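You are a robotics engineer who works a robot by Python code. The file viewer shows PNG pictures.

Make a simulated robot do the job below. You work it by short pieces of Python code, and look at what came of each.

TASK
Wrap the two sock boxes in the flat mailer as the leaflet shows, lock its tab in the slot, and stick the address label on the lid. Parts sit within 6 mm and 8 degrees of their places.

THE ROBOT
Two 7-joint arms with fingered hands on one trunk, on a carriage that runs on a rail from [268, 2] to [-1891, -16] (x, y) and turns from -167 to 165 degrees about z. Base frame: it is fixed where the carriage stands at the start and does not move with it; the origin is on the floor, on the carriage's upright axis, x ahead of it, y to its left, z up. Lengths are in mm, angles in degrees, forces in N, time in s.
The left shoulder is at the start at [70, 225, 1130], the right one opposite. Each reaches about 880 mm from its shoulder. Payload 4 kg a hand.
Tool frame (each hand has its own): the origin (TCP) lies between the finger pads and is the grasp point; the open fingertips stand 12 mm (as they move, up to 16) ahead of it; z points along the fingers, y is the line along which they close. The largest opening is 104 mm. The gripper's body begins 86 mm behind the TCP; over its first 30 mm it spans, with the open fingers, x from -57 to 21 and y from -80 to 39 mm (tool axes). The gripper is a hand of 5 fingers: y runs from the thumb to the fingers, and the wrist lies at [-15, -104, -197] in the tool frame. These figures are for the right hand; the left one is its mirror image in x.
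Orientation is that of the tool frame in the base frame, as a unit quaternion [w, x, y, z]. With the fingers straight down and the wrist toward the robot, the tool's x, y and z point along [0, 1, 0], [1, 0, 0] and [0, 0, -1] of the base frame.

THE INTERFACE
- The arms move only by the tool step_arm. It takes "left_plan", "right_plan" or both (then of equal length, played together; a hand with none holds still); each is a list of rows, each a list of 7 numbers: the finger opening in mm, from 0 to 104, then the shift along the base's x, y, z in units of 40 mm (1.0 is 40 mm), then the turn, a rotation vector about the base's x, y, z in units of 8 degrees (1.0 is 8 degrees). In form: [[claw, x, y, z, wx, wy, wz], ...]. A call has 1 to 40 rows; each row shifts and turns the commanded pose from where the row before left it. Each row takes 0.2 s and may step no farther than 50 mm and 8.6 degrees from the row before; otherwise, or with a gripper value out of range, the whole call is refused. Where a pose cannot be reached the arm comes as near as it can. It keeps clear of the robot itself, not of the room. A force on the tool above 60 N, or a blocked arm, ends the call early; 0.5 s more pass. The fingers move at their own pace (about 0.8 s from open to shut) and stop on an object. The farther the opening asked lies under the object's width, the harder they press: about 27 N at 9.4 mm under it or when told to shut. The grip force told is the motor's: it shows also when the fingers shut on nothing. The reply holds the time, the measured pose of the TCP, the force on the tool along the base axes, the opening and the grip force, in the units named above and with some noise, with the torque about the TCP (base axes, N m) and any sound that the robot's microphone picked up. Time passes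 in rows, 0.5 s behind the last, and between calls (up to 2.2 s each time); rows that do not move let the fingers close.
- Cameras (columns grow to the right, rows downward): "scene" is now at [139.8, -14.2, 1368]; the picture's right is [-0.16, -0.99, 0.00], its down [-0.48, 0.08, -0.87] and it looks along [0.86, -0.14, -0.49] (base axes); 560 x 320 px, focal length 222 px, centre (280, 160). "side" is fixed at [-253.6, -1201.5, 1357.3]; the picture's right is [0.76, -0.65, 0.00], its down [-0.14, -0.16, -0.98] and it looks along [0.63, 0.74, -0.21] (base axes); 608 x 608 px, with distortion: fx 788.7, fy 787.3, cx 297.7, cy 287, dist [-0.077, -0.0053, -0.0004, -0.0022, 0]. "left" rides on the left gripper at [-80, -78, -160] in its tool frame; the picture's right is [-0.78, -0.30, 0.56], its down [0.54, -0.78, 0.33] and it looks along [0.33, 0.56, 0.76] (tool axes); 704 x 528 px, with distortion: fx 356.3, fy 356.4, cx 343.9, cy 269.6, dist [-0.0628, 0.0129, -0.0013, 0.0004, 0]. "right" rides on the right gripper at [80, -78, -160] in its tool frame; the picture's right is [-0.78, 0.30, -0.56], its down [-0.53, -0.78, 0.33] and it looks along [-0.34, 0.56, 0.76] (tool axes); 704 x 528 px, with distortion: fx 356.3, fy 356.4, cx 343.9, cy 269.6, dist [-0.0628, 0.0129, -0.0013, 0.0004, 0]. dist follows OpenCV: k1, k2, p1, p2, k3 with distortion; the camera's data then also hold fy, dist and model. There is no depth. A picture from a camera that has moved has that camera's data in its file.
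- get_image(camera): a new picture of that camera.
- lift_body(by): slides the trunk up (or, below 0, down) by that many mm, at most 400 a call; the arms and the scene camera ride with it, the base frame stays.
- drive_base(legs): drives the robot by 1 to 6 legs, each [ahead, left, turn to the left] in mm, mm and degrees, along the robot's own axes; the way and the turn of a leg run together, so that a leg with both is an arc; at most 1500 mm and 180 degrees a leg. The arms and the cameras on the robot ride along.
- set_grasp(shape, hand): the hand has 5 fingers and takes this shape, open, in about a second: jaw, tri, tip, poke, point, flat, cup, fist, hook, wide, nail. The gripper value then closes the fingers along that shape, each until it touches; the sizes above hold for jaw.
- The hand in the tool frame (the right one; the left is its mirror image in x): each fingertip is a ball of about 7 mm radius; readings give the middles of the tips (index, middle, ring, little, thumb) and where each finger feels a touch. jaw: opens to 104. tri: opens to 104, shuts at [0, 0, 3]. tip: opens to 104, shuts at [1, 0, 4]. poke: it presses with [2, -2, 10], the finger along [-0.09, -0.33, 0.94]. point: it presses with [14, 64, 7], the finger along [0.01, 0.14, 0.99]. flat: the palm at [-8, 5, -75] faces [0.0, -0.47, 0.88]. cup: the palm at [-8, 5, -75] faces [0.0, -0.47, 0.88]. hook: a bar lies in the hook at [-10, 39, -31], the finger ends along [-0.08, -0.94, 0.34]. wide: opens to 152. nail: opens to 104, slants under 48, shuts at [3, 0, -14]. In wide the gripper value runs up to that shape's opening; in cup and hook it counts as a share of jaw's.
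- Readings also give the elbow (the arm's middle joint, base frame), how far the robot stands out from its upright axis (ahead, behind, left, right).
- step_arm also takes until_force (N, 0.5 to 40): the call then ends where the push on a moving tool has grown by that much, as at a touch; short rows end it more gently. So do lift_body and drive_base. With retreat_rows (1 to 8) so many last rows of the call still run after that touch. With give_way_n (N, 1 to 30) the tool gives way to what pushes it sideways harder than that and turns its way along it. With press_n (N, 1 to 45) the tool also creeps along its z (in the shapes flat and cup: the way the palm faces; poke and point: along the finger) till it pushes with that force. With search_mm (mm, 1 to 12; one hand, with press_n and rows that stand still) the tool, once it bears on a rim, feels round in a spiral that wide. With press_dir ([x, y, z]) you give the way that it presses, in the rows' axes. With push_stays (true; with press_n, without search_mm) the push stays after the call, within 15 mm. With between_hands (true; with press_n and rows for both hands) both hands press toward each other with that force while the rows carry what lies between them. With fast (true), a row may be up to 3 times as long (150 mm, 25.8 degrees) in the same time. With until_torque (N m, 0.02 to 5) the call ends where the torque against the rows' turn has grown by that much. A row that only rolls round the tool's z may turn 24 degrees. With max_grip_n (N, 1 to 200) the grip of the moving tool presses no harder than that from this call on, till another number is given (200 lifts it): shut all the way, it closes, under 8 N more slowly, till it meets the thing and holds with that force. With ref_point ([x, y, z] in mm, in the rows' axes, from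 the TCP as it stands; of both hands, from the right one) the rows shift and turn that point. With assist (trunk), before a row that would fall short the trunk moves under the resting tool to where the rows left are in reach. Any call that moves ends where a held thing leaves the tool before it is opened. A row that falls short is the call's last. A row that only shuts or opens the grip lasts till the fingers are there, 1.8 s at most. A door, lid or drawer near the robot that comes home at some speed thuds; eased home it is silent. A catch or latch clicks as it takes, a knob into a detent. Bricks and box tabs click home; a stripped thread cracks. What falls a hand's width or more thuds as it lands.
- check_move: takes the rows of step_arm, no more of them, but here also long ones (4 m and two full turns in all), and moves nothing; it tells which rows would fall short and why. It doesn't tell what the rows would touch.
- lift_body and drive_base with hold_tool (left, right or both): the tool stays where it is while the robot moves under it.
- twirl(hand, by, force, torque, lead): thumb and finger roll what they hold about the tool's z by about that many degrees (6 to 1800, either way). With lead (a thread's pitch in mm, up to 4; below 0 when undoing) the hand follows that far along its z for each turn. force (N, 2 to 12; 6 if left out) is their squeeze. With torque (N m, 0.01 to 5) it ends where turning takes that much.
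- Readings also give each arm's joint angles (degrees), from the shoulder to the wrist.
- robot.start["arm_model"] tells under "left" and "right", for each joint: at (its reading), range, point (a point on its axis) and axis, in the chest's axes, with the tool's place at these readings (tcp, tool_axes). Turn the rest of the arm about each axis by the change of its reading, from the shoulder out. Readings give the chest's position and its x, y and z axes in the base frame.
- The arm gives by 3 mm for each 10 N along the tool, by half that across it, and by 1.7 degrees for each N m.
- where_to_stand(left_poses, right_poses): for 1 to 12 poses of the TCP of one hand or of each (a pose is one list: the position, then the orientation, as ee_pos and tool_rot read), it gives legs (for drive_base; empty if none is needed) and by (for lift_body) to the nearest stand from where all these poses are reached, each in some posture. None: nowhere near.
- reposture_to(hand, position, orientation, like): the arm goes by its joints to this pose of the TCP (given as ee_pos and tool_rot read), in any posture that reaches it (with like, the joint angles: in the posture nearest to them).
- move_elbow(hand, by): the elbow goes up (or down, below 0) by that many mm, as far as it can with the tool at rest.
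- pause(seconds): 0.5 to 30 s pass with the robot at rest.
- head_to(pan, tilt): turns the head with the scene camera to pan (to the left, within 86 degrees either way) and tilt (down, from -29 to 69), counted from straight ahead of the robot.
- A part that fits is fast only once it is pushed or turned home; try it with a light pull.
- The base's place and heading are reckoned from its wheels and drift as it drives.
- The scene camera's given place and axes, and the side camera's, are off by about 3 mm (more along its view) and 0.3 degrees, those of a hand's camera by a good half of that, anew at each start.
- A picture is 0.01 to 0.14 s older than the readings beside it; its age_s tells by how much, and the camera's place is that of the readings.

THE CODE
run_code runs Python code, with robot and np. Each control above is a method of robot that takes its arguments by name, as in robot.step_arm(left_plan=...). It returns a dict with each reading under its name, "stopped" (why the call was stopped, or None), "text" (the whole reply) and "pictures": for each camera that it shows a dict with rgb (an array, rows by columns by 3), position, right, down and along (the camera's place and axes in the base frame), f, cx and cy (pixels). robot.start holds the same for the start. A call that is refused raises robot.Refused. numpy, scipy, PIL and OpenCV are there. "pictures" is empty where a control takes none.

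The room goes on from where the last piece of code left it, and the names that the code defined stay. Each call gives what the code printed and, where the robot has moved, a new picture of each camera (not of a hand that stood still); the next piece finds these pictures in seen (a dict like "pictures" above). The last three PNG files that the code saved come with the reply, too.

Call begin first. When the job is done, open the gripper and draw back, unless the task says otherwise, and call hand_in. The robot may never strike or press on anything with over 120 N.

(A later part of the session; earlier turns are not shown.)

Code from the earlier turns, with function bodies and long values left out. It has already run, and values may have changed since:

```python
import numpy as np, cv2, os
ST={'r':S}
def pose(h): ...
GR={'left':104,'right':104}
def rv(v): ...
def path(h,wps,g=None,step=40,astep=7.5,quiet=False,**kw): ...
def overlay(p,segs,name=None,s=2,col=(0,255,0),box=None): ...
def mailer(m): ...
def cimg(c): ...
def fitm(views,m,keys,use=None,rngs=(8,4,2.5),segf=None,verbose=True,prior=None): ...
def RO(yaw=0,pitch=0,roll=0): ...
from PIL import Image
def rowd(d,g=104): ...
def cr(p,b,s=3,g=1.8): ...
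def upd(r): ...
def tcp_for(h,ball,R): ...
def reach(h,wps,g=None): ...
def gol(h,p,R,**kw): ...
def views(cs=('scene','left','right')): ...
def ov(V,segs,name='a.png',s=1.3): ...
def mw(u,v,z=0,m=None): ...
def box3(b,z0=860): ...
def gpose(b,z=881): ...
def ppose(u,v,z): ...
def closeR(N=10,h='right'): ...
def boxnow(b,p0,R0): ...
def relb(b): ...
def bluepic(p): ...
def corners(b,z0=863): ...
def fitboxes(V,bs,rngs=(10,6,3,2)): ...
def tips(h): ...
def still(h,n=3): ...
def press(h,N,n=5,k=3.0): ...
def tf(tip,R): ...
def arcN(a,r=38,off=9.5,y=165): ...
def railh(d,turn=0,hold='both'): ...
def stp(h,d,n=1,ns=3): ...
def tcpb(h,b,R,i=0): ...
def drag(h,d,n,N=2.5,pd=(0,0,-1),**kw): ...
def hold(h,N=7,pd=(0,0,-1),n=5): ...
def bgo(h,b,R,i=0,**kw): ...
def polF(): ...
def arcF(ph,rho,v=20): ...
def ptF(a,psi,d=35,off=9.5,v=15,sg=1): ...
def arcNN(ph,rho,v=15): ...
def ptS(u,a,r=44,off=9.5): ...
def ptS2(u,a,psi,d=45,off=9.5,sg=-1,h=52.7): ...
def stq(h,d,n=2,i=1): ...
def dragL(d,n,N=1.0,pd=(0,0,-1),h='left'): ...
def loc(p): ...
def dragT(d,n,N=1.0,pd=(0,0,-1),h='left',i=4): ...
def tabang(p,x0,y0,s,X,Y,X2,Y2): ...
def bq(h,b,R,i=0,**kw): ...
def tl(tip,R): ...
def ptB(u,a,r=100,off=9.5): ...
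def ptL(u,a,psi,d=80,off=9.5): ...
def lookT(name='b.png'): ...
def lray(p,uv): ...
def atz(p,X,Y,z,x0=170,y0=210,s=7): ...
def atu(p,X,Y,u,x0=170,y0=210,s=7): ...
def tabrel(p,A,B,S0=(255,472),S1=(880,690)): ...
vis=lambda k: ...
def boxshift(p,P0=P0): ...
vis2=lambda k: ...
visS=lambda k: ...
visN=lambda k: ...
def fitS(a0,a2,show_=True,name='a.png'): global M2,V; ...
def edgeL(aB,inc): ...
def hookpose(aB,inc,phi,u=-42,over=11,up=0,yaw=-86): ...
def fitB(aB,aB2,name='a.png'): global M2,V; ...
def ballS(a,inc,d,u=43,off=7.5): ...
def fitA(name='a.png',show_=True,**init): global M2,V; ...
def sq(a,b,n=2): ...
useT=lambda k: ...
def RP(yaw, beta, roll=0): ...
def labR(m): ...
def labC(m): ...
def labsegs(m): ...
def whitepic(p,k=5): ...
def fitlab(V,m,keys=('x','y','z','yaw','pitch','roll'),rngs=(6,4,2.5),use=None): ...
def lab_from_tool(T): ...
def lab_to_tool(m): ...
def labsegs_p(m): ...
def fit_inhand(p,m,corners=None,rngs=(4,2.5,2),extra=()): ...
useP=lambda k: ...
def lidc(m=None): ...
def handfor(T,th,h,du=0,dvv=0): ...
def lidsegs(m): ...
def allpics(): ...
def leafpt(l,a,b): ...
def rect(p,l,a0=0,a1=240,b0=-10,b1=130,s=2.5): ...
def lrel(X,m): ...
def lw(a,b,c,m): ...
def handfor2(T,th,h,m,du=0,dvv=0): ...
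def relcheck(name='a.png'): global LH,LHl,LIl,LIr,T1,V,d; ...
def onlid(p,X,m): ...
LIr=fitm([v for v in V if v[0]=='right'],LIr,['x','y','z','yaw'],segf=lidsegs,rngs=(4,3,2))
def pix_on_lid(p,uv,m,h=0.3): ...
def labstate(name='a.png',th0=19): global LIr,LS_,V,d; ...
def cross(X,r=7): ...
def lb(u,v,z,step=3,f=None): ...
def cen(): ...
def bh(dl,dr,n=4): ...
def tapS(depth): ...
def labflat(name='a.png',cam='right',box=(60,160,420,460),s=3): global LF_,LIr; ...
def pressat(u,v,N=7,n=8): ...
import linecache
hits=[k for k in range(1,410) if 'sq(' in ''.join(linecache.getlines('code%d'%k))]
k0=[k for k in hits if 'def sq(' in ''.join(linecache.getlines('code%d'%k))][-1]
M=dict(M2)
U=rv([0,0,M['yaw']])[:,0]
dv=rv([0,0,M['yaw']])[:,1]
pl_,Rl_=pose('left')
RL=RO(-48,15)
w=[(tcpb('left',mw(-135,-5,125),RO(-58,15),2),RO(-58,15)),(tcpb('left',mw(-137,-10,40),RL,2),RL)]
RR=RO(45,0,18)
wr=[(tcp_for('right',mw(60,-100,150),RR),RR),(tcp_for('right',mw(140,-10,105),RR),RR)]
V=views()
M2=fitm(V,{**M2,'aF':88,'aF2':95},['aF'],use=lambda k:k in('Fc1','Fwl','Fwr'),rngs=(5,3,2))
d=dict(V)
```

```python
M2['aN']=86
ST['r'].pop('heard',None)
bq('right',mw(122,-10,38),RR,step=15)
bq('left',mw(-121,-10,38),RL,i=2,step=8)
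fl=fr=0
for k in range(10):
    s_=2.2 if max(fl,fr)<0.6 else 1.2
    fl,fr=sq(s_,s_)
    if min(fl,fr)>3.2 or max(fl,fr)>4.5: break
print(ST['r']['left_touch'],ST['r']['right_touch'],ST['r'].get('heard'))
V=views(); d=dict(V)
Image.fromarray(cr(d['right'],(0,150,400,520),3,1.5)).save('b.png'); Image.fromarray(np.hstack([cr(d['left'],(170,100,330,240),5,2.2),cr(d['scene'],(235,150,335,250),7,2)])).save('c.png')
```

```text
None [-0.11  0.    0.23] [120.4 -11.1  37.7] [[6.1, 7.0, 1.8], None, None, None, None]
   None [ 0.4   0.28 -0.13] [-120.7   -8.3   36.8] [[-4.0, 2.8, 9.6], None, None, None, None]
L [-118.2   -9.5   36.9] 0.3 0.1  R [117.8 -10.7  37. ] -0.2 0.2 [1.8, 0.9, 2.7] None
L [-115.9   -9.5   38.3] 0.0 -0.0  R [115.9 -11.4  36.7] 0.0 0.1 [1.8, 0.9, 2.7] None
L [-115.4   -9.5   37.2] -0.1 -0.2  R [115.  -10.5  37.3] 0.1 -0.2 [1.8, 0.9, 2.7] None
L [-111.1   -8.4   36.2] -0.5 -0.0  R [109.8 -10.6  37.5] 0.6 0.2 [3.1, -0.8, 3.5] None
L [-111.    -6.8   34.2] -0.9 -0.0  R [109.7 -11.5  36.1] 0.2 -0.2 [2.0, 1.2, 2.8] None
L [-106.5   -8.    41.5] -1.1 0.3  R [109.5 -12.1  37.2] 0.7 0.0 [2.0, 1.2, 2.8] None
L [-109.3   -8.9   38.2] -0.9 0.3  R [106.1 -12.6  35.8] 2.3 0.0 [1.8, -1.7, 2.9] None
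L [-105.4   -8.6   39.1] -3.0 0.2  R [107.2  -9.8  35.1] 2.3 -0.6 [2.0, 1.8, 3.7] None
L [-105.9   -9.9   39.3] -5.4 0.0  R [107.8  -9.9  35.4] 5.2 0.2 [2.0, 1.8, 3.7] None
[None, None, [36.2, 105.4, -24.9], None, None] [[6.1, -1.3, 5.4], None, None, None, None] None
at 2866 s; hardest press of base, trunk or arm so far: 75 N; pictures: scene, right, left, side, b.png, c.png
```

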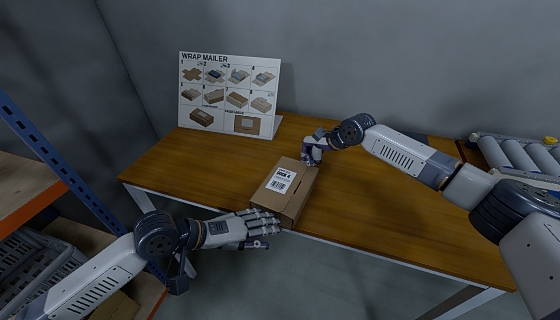

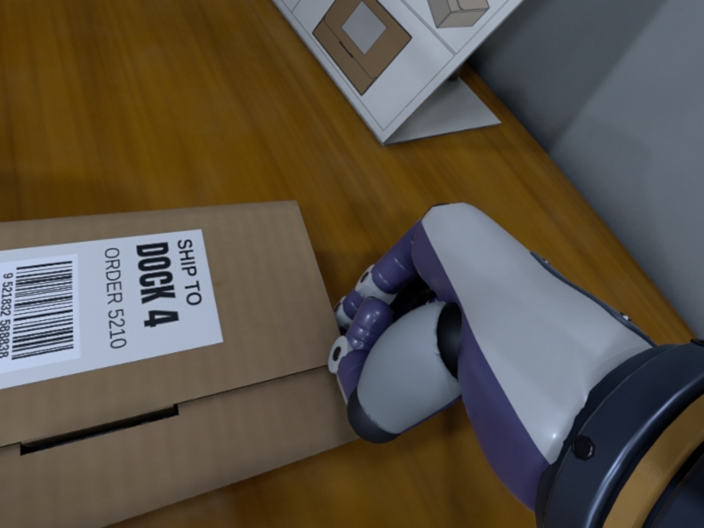

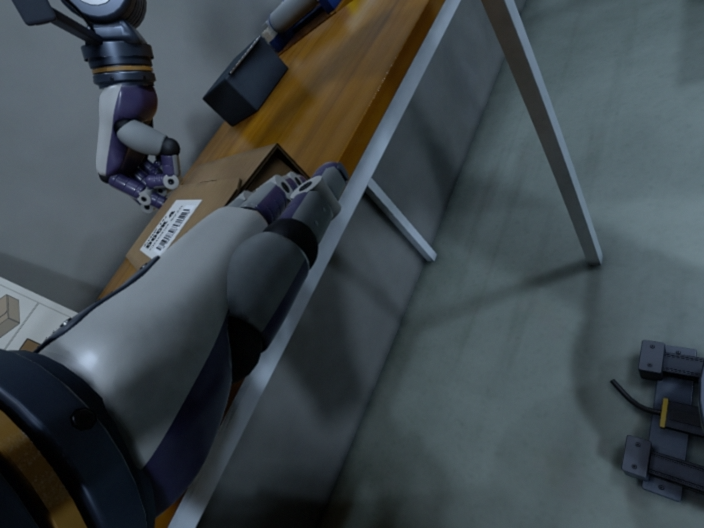

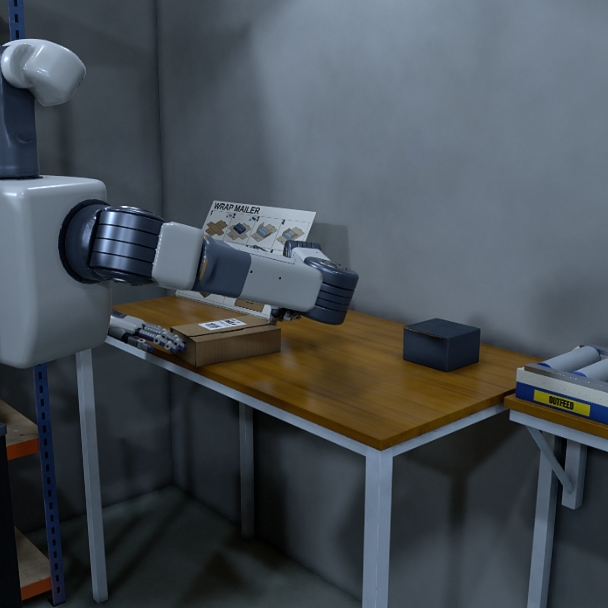

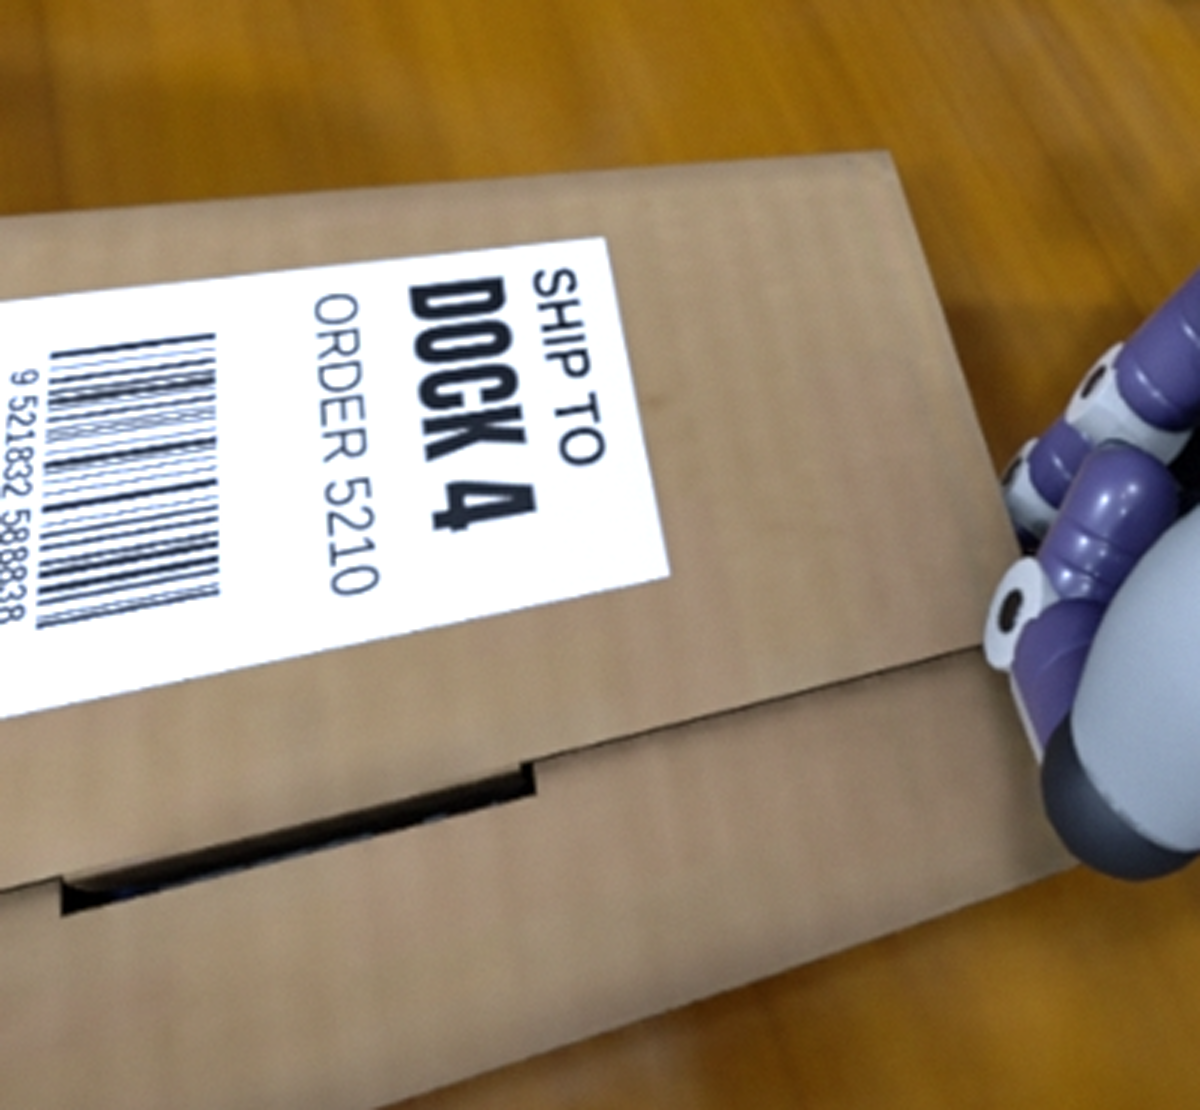

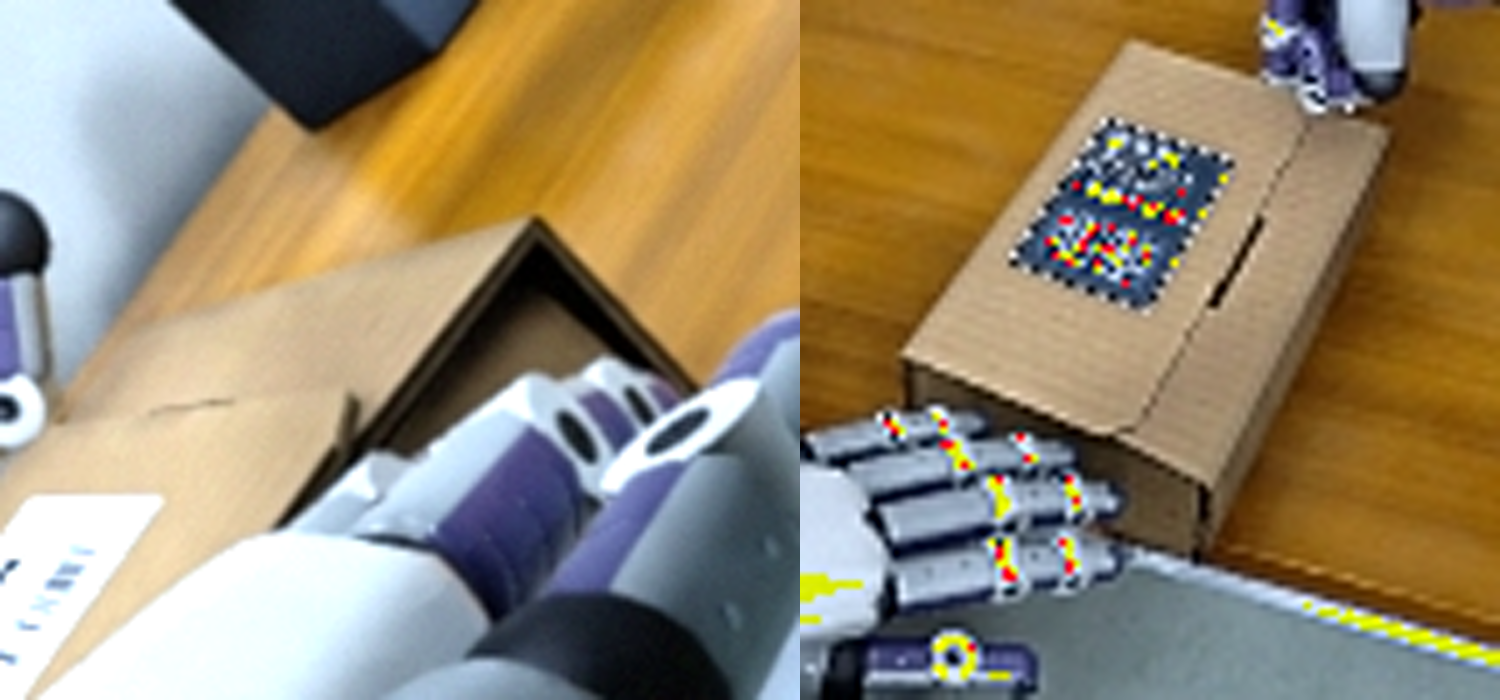

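```python
fl,fr=sq(-0.7,-0.7)
MS=dict(M); MT={**M,'x':890.,'y':136.,'yaw':1.0}
def mi(t): return {**M,'x':MS['x']+(MT['x']-MS['x'])*t,'y':MS['y']+(MT['y']-MS['y'])*t,'yaw':MS['yaw']+(MT['yaw']-MS['yaw'])*t}
cL=np.array([-107,-10,38.]); cR=np.array([108,-10,36.])
print(reach('left',[(pose('left')[0]+mw(*cL,m=MT)-mw(*cL,m=MS),RL)]),reach('right',[(pose('right')[0]+mw(*cR,m=MT)-mw(*cR,m=MS),RR)]))
def slide(t0,t1,n=8):
    global M,U,dv
    a=mw(*cL,m=mi(t1))-mw(*cL,m=mi(t0)); b=mw(*cR,m=mi(t1))-mw(*cR,m=mi(t0))
    r=upd(robot.step_arm(left_plan=[rowd(a/n,104)]*n,right_plan=[rowd(b/n,104)]*n))
    M=mi(t1); U=rv([0,0,M['yaw']])[:,0]; dv=rv([0,0,M['yaw']])[:,1]
    print(r['stopped'],r['left_wrist_force'],r['right_wrist_force'],r.get('heard'))
    fl,fr=sq(0,0,n=1); f=(fl+fr)/2
    if abs(f-2.8)>1.3:
        s_=float(np.clip((2.8-f)*0.35,-1.2,0.9)); sq(s_,s_)
slide(0,0.15); slide(0.15,0.35)
```

```text
L [-107.6   -9.2   38.2] -5.5 -0.6  R [106.  -13.3  37. ] 5.9 -0.1 [2.9, -1.3, 2.0] None
right hand would fall short: row 4, 5 (row 4: the arm is stretched; short by 28.0 mm and 0.0 degrees; no clear posture reaches the last pose from here; with assist the robot looks for a place from which the rows are in reach)
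right fingertips at the last pose, as now bent (base frame): [[993.0, 126.0, 898.0], [1011.0, 106.0, 941.0], [1021.0, 91.0, 943.0], [1029.0, 80.0, 946.0], [1000.0, 118.0, 940.0]]
True False
None [-7.9, 1.8, 1.4] [7.4, -0.6, -1.4] None
L [-108.8  -11.2   39.2] -7.8 0.1  R [104.9 -14.6  37.2] 7.7 -0.3 [3.0, -4.1, 1.0] None
L [-108.2  -11.3   39.9] -6.0 -1.1  R [104.5 -16.6  39.3] 5.8 -0.0 [3.3, -5.2, -0.3] None
None [-5.5, -0.2, -1.1] [5.7, -1.1, -0.7] None
L [-107.6  -10.6   39.5] -5.6 -0.2  R [102.9 -15.8  40.1] 5.9 -0.2 [3.5, -6.7, -0.3] None
L [-108.8  -10.1   37.9] -6.3 0.0  R [102.1 -15.4  37.6] 5.9 -0.4 [3.1, -4.8, 1.0] None
at 2878 s; hardest press of base, trunk or arm so far: 75 N; pictures: scene, right, left, side
```

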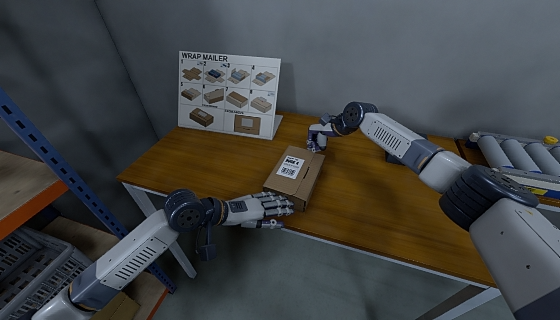

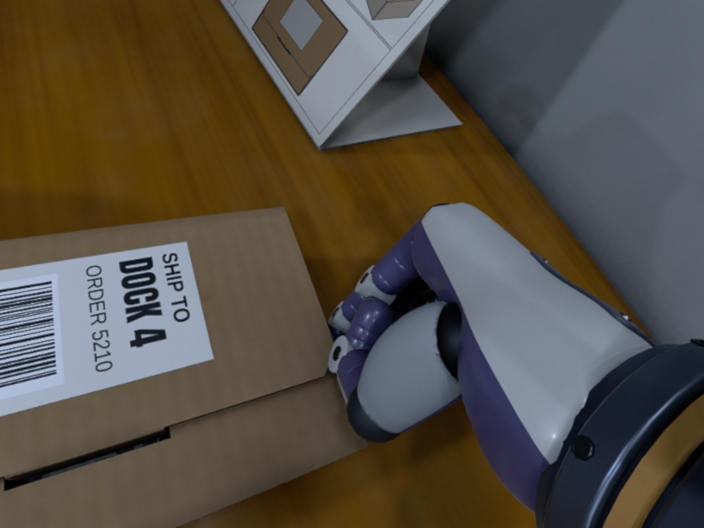

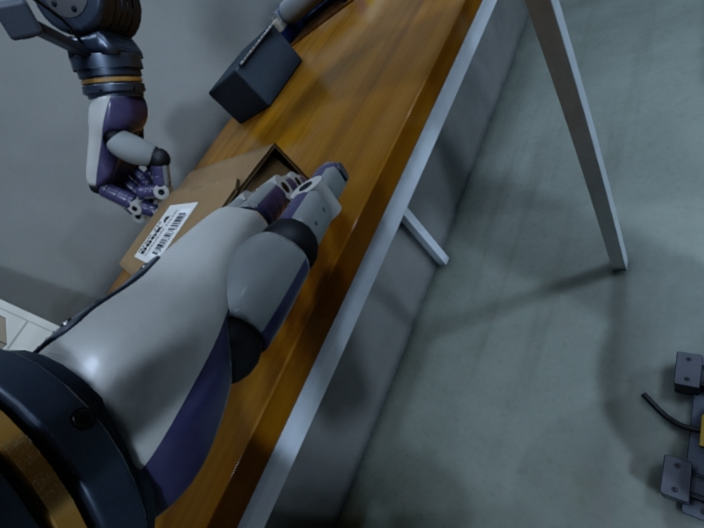

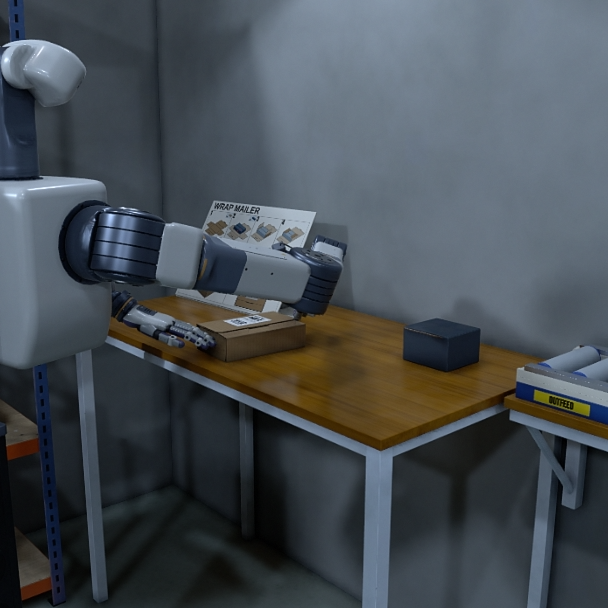

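```python
for k in range(6):
    fl,fr=sq(-1.5,-2.0)
    if max(abs(fl),abs(fr))<0.6: break
sq(-2,-10,n=3)
pr_,Rr2=pose('right'); 
r=gol('right',pr_+U*4+np.array([0,0,70]),Rr2,quiet=True,step=20)
r=gol('right',tcp_for('right',mw(85,-55,175),RR),RR,quiet=True,step=25)
print(r['right_joint angles'],ST['r'].get('heard'))
M2=dict(M); fitA('c.png'); 
d=dict(V); Image.fromarray(cr(d['right'],(0,150,400,520),3,1.3)).save('b.png')
```

```text
L [-109.7   -8.    39.9] -2.2 -0.1  R [105.2 -16.1  38. ] 2.1 -0.3 [3.3, -6.1, 0.0] None
L [-113.4   -7.3   34.7] -0.7 0.2  R [110.7 -10.1  37. ] 0.0 -0.0 [1.4, 0.4, 3.2] None
L [-109.2  -11.3   45.3] -0.8 -0.2  R [113.2 -11.   36.5] 0.2 0.1 [1.4, 0.4, 3.2] None
L [-111.8   -9.6   48.5] 0.0 0.1  R [113.5 -10.4  36.6] -0.2 -0.0 [1.4, 0.4, 3.2] None
L [-116.9   -9.1   49.5] -0.5 -0.9  R [126.3 -11.9  35.5] -0.1 0.1 [1.4, 0.4, 3.2] None
[82.6, 30.7, -68.7, 69.2, 88.9, -65.0, 11.5] None
{'x': 766.8, 'y': 158.3, 'yaw': -5.9, 'aS': 83.8, 'aS2': 92.4, 'aB': 93.6, 'aB2': 84.4} n 412 med 0.23
at 2890 s; hardest press of base, trunk or arm so far: 75 N; pictures: scene, right, left, side, c.png, b.png
```

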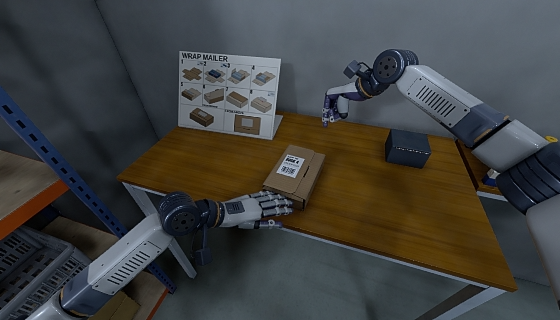

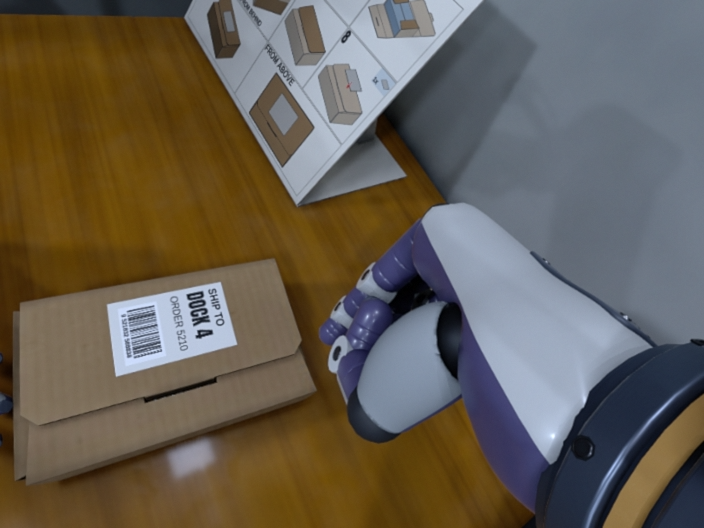

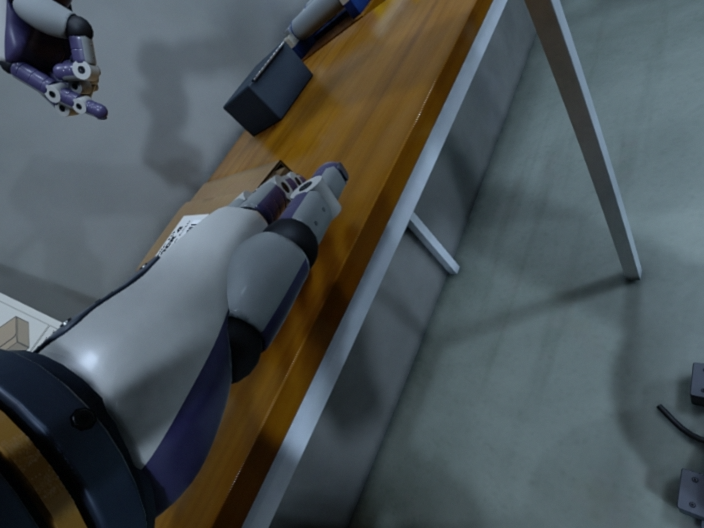

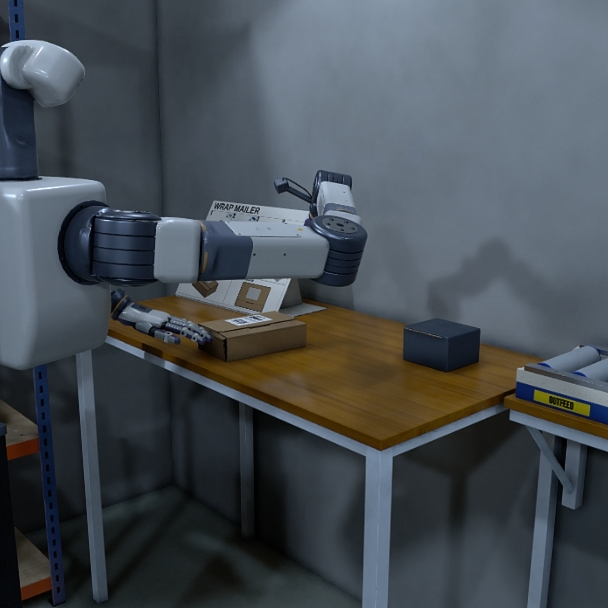

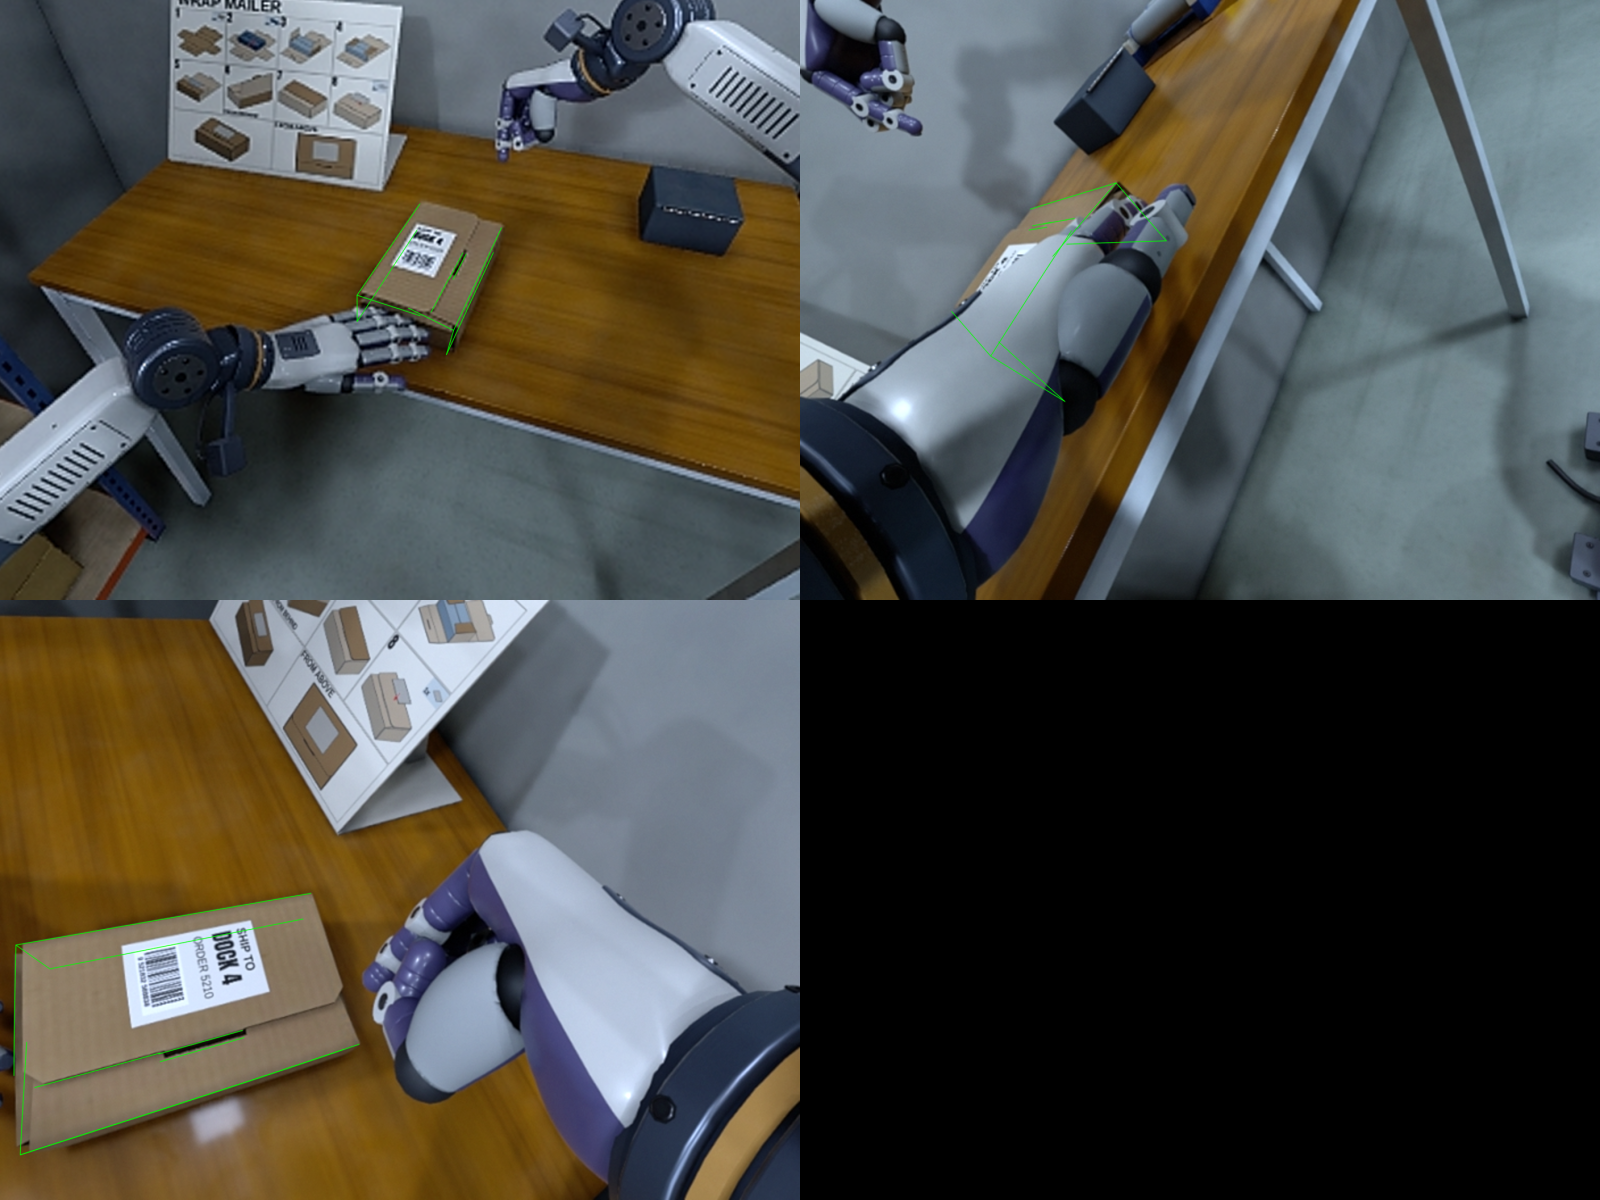

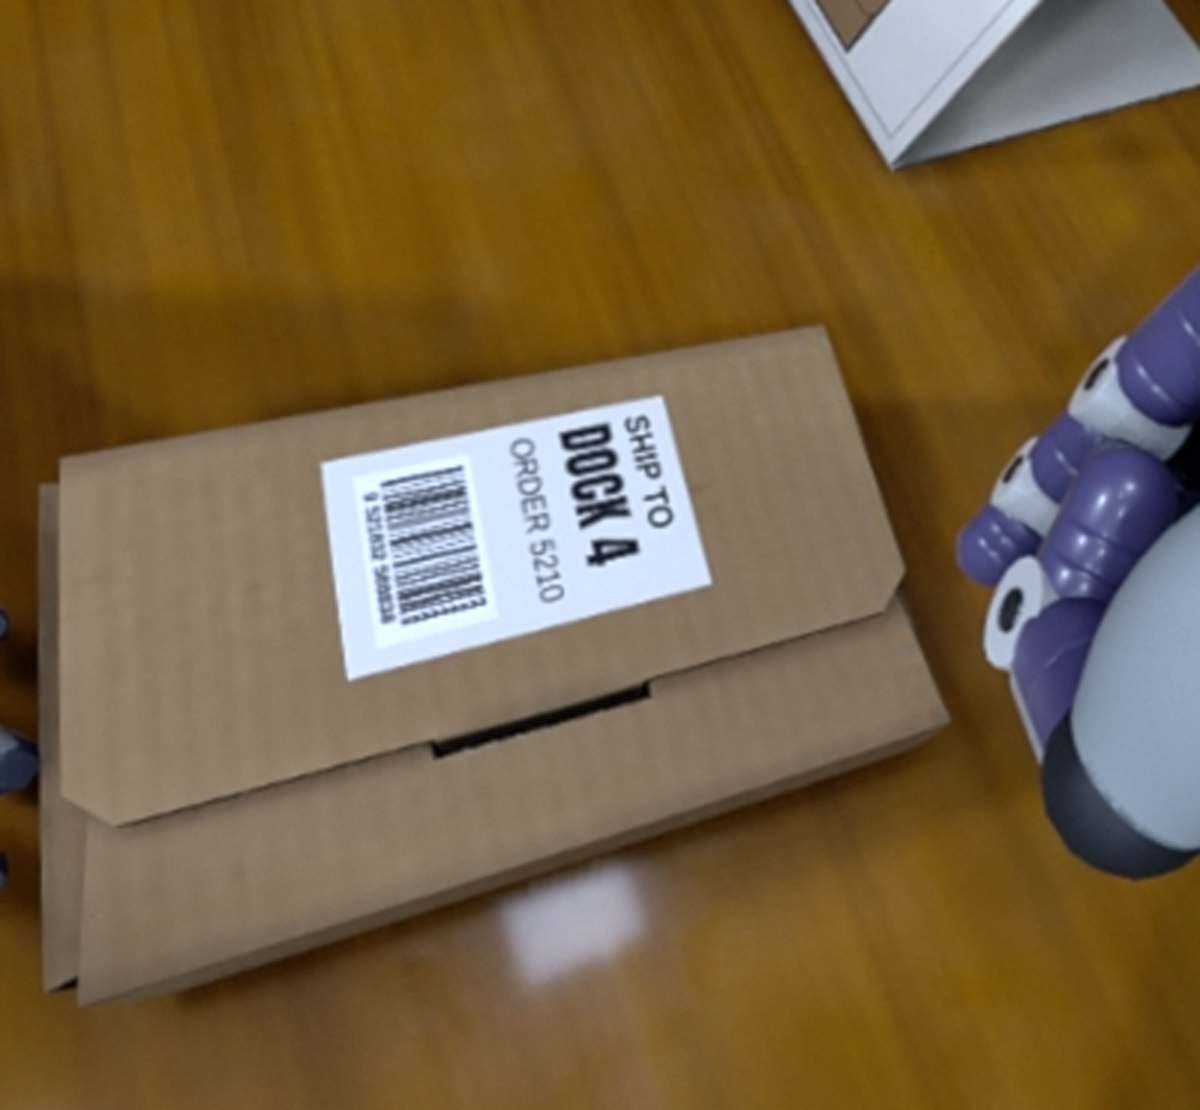

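```python
M=dict(M2); U=rv([0,0,M['yaw']])[:,0]; dv=rv([0,0,M['yaw']])[:,1]
bq('left',mw(-135,0,38),RL,i=2,step=8)
camoff=RR@np.array([80,-78,-160.])
tgt=mw(-103,-55,300)-camoff; print(loc(tgt))
r=gol('right',tgt,RR,quiet=True,step=25); print(r['right_joint angles'])
LIr.update(x=mw(0,16)[0],y=mw(0,16)[1],z=920.7,yaw=M['yaw'])
pr=cimg('right')
LIr=fitm([('right',pr)],LIr,['x','y','z','yaw'],segf=lidsegs,rngs=(8,5,3,2))
Image.fromarray(overlay(pr,list(lidsegs(LIr).values()),s=3,box=(80,150,480,500))).save('a.png')
print(lrel(pr['position'],LIr))
```

```text
None [ 0.49 -0.04 -0.18] [-135.4    1.6   19.3] [None, None, [37.0, 104.0, -22.0], None, None]
[-33.1 -11.3 123.1]
[77.5, 32.1, -75.3, 94.0, 73.7, -58.2, 37.3]
{'x': 762.8, 'y': 174.2, 'z': 921.3, 'yaw': -8.2} n 47 med 0.03
[-93.5 -77.7 238.9]
at 2894 s; hardest press of base, trunk or arm so far: 75 N; pictures: scene, right, left, side, a.png
```

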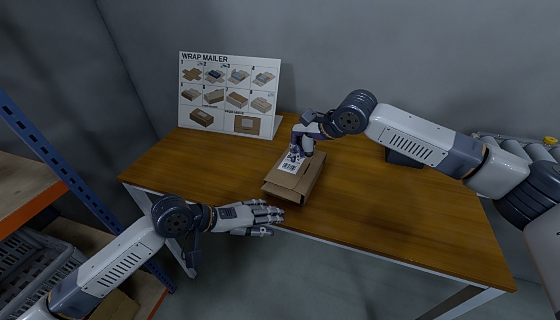

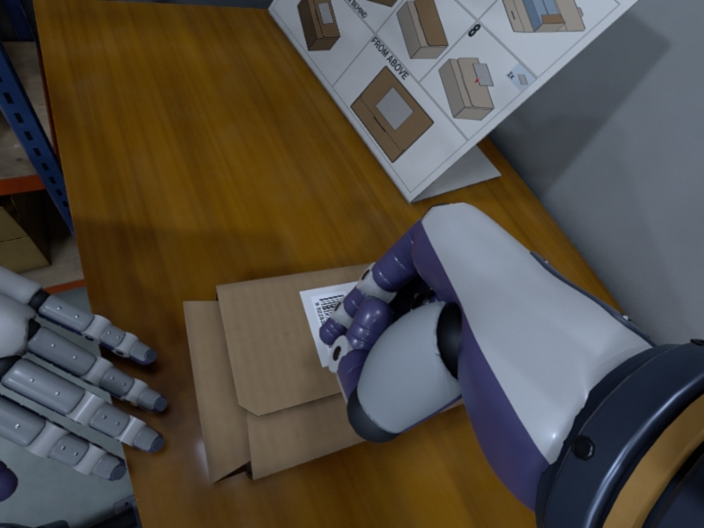

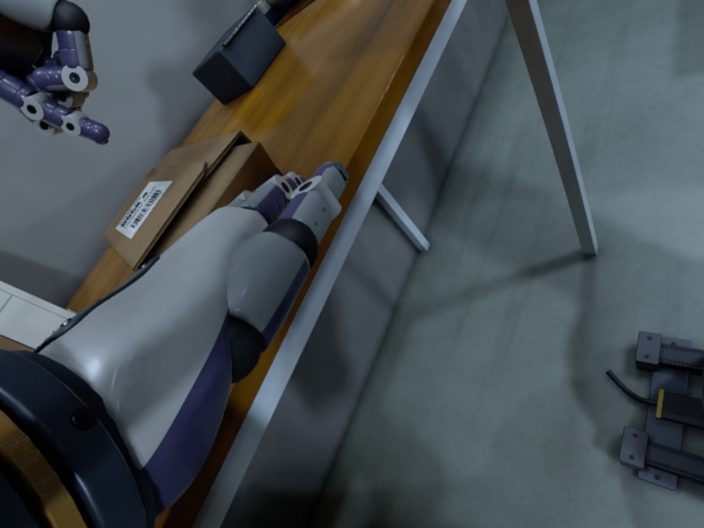

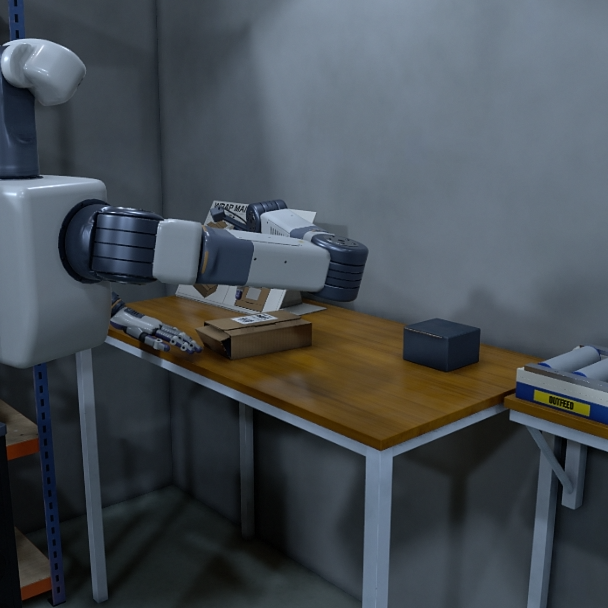

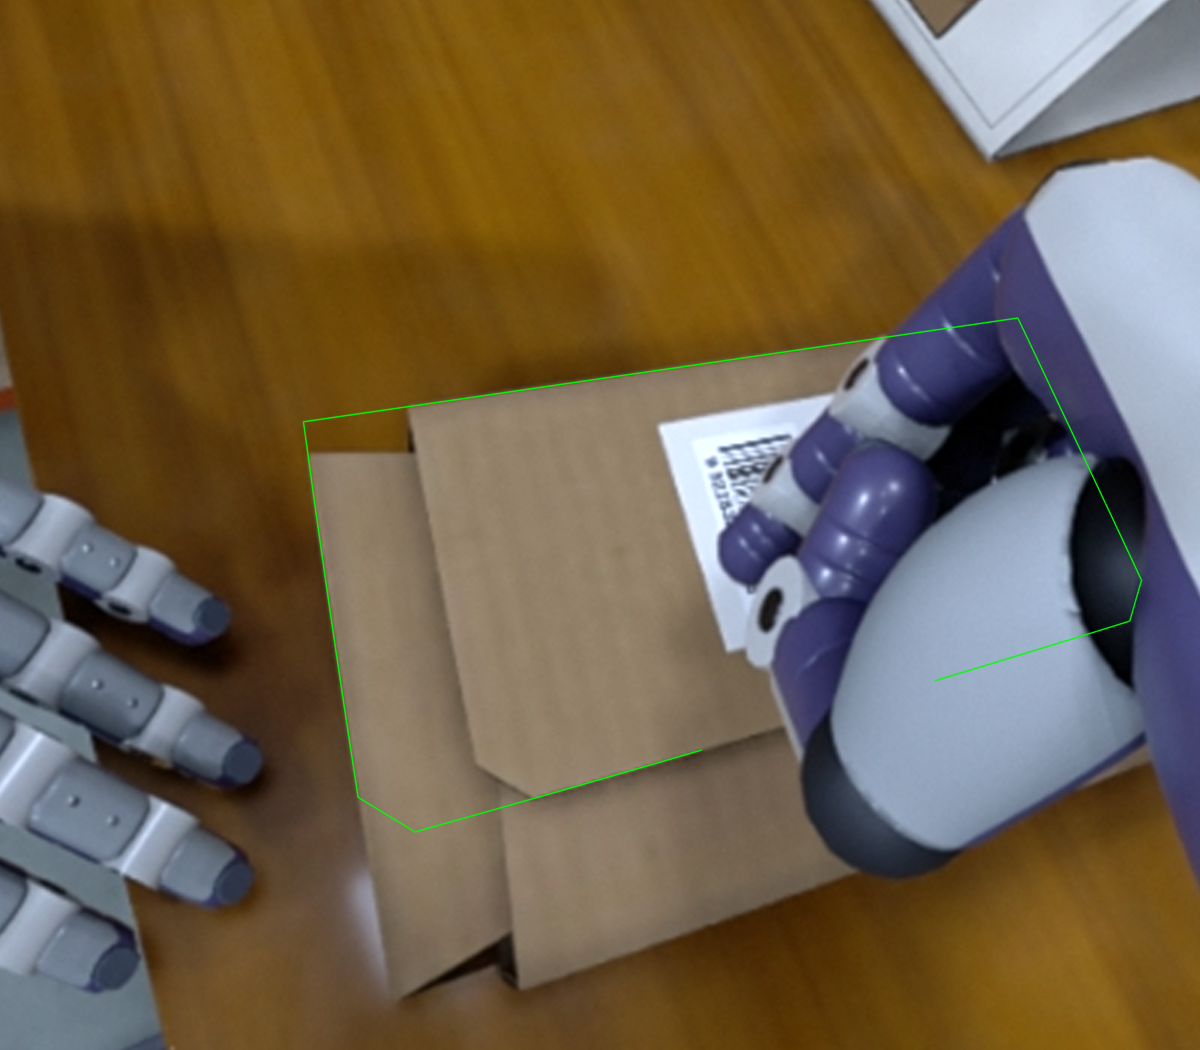

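```python
p_a=cimg('right'); upd(robot.pause(seconds=5)); p_b=cimg('right'); print(ST['r'].get('heard'))
A=np.dstack([p_a['rgb'].mean(2),p_b['rgb'].mean(2),p_b['rgb'].mean(2)])[240:500,140:400]
Image.fromarray(cv2.resize(np.clip(A*1.5,0,255).astype('u1'),None,fx=3.5,fy=3.5,interpolation=cv2.INTER_CUBIC)).save('b.png')
pr_,_=pose('right')
r=gol('right',pr_+U*75-dv*40+np.array([0,0,30]),RR,quiet=True,step=25)
pr=cimg('right')
c_=mw(20,16); LIr.update(x=c_[0],y=c_[1],z=920.7,yaw=M['yaw'])
Image.fromarray(overlay(pr,list(lidsegs(LIr).values()),s=3,box=(0,150,420,500))).save('a.png')
pl=cimg('left'); ps=cimg('side')
Image.fromarray(np.hstack([cr(pl,(90,110,310,290),4,1.8),cv2.resize(cr(ps,(170,290,330,380),5,1.7),(1280,720))])).save('c.png')
print(ST['r']['left_fingertips'],[loc(t) for t in tips('left')])
```

```text
None
[[-11.4, 95.8, -25.6], [10.7, 105.8, -20.4], [32.3, 94.2, -19.1], [54.3, 74.6, -35.5], [-41.0, 55.6, -46.6]] [array([-164.6,  -30.9,   26.8]), array([-141.7,  -21.8,   23.5]), array([-135.5,    1.6,   19.1]), array([-137.6,   33.3,   30.2]), array([-216.8,  -23.4,   39. ])]
at 2901 s; hardest press of base, trunk or arm so far: 75 N; pictures: scene, right, side, b.png, a.png
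```

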